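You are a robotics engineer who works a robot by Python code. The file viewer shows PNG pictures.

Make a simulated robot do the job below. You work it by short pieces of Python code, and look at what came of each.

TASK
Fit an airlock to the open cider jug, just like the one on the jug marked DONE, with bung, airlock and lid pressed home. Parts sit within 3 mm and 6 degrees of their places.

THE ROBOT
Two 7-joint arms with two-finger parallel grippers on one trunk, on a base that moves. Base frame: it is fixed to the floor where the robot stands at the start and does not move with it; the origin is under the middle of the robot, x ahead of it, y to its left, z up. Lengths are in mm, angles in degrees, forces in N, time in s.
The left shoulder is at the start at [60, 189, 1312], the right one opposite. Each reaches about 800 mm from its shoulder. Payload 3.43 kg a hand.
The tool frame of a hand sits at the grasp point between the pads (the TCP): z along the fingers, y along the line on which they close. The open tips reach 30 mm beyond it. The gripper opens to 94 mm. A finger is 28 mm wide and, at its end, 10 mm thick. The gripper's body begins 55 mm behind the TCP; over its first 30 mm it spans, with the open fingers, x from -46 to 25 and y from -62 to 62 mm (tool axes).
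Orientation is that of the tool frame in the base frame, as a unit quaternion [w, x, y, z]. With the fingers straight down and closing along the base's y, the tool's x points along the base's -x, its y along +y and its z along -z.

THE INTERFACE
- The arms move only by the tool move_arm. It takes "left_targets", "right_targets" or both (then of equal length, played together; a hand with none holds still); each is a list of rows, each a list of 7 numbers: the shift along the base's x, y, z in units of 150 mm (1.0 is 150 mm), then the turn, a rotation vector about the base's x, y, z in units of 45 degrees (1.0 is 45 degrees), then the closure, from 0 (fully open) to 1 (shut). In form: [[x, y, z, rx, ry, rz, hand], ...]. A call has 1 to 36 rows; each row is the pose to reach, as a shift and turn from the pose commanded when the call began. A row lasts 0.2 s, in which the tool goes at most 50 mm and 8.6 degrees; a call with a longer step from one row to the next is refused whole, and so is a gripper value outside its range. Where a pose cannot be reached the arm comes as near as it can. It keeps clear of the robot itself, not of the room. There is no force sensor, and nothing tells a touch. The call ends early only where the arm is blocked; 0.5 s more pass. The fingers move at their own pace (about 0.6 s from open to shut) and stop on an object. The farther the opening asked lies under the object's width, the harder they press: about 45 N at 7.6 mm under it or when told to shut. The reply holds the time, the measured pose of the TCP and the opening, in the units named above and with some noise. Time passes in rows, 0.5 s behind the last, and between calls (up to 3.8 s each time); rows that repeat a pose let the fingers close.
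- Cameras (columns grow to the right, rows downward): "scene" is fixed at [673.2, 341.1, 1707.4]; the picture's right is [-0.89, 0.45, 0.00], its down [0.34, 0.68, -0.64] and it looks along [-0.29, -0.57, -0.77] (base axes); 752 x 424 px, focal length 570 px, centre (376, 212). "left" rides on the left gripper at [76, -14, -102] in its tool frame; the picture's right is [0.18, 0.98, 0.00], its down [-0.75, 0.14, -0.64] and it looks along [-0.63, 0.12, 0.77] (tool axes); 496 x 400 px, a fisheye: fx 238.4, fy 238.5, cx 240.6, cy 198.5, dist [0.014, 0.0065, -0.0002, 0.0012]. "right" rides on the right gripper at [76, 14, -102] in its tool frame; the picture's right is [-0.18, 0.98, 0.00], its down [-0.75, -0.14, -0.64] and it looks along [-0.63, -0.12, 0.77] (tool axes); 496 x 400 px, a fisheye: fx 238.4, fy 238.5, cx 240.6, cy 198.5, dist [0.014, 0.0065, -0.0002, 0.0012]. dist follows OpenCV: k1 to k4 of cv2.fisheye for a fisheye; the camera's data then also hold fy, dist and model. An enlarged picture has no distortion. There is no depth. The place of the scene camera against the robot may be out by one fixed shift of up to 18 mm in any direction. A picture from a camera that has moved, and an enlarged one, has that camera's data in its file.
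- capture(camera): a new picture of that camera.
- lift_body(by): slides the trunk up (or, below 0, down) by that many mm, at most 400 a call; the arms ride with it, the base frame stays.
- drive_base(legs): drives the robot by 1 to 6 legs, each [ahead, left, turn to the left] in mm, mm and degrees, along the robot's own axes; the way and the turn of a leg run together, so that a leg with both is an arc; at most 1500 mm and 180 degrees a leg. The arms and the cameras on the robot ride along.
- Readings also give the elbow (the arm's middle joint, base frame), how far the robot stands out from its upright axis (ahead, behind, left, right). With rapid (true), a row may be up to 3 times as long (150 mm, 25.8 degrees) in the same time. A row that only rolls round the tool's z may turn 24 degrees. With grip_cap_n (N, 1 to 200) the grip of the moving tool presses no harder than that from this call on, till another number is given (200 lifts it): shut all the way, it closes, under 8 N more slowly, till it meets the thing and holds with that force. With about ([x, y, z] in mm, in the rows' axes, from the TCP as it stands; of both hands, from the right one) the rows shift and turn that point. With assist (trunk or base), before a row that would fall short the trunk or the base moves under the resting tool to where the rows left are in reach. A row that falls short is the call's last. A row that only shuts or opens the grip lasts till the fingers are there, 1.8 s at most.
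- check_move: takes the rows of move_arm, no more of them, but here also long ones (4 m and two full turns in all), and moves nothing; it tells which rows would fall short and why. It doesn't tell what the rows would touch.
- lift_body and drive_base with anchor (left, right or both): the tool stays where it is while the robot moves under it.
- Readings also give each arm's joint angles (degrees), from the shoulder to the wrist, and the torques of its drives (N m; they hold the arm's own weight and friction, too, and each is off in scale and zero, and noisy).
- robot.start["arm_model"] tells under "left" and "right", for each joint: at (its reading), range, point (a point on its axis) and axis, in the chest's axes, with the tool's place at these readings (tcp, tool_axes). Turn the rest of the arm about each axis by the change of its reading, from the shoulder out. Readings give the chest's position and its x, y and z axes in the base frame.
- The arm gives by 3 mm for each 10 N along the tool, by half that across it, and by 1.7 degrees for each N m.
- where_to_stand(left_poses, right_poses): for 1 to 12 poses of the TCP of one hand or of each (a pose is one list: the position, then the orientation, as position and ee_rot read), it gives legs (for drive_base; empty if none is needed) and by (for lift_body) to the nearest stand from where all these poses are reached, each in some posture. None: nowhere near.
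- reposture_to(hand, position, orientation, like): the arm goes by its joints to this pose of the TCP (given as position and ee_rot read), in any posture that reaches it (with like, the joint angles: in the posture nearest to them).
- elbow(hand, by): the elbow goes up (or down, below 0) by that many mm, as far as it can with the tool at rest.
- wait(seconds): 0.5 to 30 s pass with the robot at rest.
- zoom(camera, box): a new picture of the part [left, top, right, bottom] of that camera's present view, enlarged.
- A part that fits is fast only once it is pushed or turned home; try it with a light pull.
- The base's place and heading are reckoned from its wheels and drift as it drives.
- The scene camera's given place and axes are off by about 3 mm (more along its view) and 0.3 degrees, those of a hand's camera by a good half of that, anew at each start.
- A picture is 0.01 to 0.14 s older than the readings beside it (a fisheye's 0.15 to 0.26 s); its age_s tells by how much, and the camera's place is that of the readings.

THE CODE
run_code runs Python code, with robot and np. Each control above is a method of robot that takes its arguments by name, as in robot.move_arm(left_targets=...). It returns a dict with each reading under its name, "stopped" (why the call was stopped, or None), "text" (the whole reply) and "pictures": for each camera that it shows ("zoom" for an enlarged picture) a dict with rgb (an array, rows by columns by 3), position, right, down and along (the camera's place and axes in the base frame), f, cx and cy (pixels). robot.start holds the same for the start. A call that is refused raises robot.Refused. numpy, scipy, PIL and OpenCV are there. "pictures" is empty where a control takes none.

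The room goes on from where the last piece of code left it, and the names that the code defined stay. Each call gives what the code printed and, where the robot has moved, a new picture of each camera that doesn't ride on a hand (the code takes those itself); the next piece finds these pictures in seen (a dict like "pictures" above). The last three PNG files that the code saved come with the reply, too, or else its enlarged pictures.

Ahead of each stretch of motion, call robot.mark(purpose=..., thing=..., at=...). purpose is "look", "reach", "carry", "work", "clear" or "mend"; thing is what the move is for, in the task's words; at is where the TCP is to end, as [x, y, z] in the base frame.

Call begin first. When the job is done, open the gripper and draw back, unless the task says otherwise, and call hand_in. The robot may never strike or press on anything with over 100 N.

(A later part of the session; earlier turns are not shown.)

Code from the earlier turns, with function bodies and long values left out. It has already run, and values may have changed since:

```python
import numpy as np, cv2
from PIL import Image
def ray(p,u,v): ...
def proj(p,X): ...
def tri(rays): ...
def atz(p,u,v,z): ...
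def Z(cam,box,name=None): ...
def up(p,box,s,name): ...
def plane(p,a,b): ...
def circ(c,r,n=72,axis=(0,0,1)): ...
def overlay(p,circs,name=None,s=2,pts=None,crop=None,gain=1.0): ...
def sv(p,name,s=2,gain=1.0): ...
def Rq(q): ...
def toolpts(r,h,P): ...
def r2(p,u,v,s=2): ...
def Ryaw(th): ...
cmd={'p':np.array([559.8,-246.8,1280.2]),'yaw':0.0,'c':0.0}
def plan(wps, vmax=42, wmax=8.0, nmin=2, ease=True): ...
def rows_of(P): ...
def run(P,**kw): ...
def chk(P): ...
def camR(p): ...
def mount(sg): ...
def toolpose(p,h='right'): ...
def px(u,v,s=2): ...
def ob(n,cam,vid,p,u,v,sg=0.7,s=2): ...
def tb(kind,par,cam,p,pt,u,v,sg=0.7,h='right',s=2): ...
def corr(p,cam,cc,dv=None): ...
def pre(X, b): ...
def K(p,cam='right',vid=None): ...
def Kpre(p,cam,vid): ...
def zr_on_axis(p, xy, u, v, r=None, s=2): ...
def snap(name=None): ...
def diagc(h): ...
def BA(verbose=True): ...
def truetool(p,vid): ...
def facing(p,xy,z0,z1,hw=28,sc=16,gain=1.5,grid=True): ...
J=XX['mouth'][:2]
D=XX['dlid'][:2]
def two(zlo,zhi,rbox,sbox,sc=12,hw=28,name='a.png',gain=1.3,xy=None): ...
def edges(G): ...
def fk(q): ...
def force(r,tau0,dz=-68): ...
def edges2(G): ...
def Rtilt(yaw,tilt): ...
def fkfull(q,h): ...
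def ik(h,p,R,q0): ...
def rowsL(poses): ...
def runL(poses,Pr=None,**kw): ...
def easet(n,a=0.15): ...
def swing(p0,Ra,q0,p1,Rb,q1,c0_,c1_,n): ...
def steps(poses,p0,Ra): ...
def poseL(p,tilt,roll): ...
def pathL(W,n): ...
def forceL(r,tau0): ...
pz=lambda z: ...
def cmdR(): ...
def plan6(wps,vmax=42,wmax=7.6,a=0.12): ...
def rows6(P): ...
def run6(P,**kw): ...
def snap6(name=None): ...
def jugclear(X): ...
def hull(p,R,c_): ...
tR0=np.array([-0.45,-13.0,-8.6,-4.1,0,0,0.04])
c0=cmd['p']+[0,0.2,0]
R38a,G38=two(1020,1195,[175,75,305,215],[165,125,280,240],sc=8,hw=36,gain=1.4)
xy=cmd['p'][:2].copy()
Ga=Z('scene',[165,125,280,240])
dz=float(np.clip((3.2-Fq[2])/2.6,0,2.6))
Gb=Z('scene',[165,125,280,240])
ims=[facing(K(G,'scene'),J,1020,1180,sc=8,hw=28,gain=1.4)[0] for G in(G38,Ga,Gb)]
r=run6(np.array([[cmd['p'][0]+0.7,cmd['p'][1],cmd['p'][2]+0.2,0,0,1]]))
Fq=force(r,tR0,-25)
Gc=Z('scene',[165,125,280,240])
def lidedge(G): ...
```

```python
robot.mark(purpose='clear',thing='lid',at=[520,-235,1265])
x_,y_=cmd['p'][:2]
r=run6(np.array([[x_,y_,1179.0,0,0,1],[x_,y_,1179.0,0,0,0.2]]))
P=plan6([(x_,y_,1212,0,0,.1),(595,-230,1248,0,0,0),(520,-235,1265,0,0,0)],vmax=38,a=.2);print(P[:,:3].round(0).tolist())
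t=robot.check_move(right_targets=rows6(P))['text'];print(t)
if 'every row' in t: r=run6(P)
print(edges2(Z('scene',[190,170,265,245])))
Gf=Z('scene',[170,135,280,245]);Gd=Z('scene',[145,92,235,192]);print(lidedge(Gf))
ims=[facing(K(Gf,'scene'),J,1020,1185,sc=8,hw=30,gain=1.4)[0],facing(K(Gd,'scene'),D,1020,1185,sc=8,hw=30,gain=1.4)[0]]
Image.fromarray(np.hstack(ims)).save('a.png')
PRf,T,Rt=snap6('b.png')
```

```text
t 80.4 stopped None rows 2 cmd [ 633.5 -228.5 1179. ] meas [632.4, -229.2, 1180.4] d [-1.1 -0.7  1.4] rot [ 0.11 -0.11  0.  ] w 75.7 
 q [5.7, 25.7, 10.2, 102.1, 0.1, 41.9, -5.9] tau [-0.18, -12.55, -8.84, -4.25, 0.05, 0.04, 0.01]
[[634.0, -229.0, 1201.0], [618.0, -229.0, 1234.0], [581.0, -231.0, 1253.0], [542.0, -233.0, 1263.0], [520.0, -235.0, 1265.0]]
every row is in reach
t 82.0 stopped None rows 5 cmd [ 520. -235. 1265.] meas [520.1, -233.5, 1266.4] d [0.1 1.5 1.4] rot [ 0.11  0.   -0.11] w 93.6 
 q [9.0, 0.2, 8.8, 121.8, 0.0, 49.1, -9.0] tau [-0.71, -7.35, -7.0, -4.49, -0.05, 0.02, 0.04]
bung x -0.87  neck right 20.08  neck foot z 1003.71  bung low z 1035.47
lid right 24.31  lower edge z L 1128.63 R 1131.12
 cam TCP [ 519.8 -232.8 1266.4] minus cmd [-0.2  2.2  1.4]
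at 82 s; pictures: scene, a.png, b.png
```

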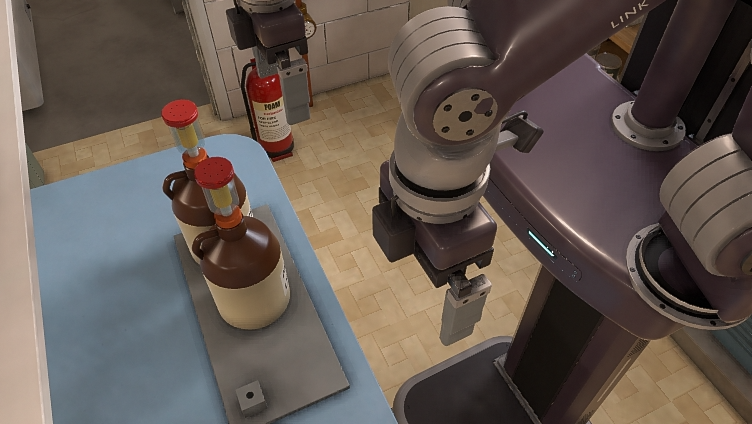

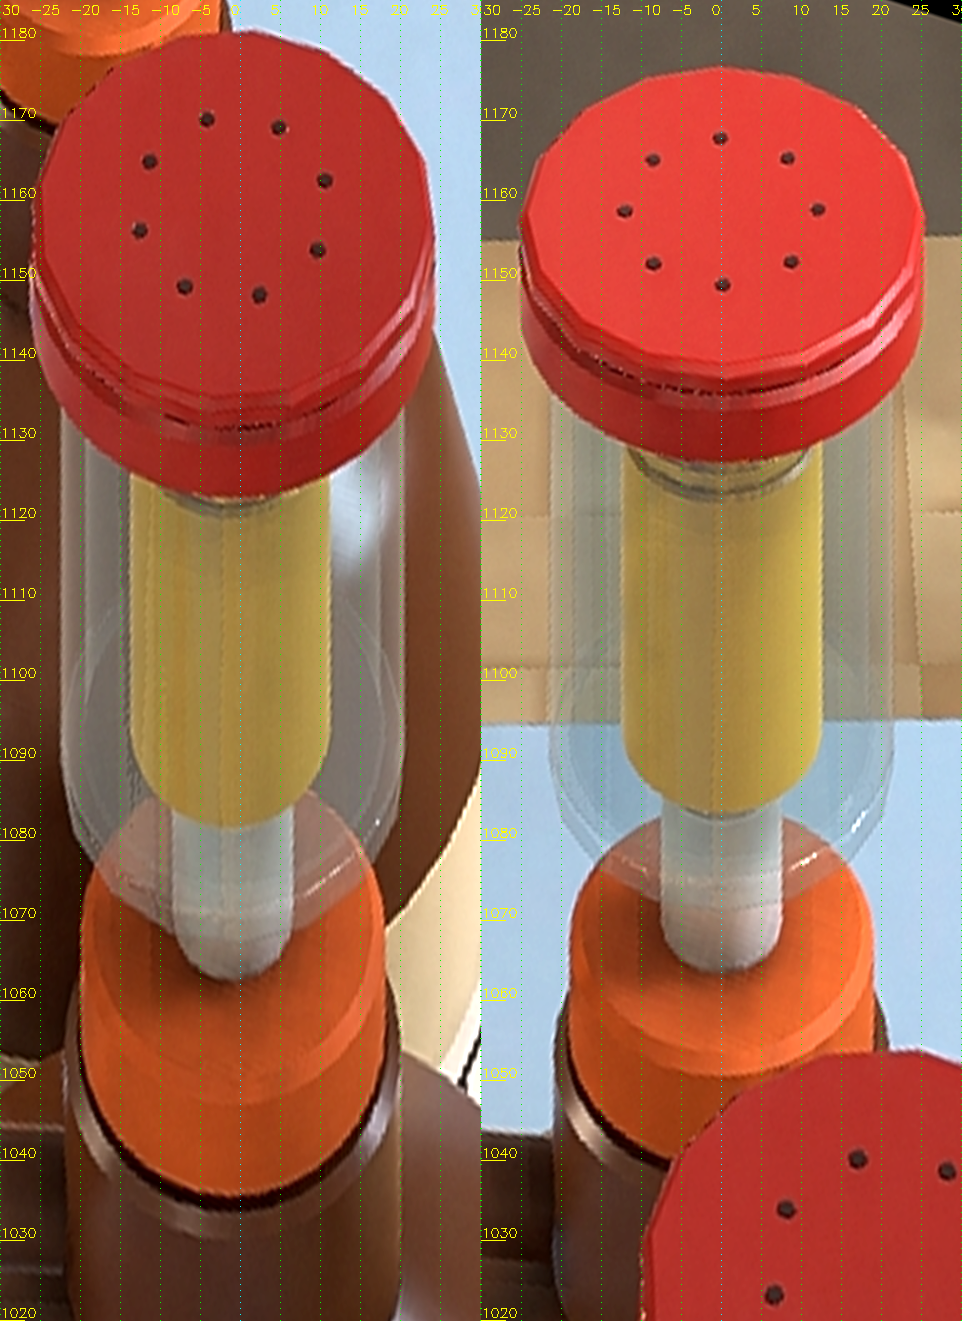

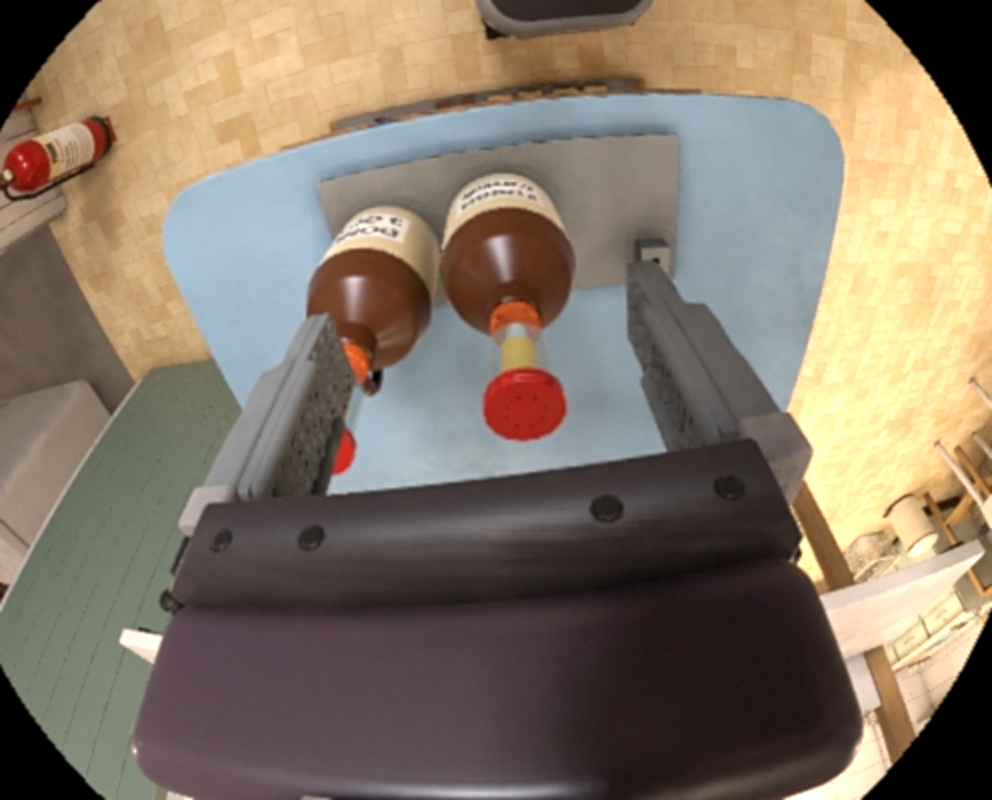

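Request:
hand_in()

```text
Handed in.
```

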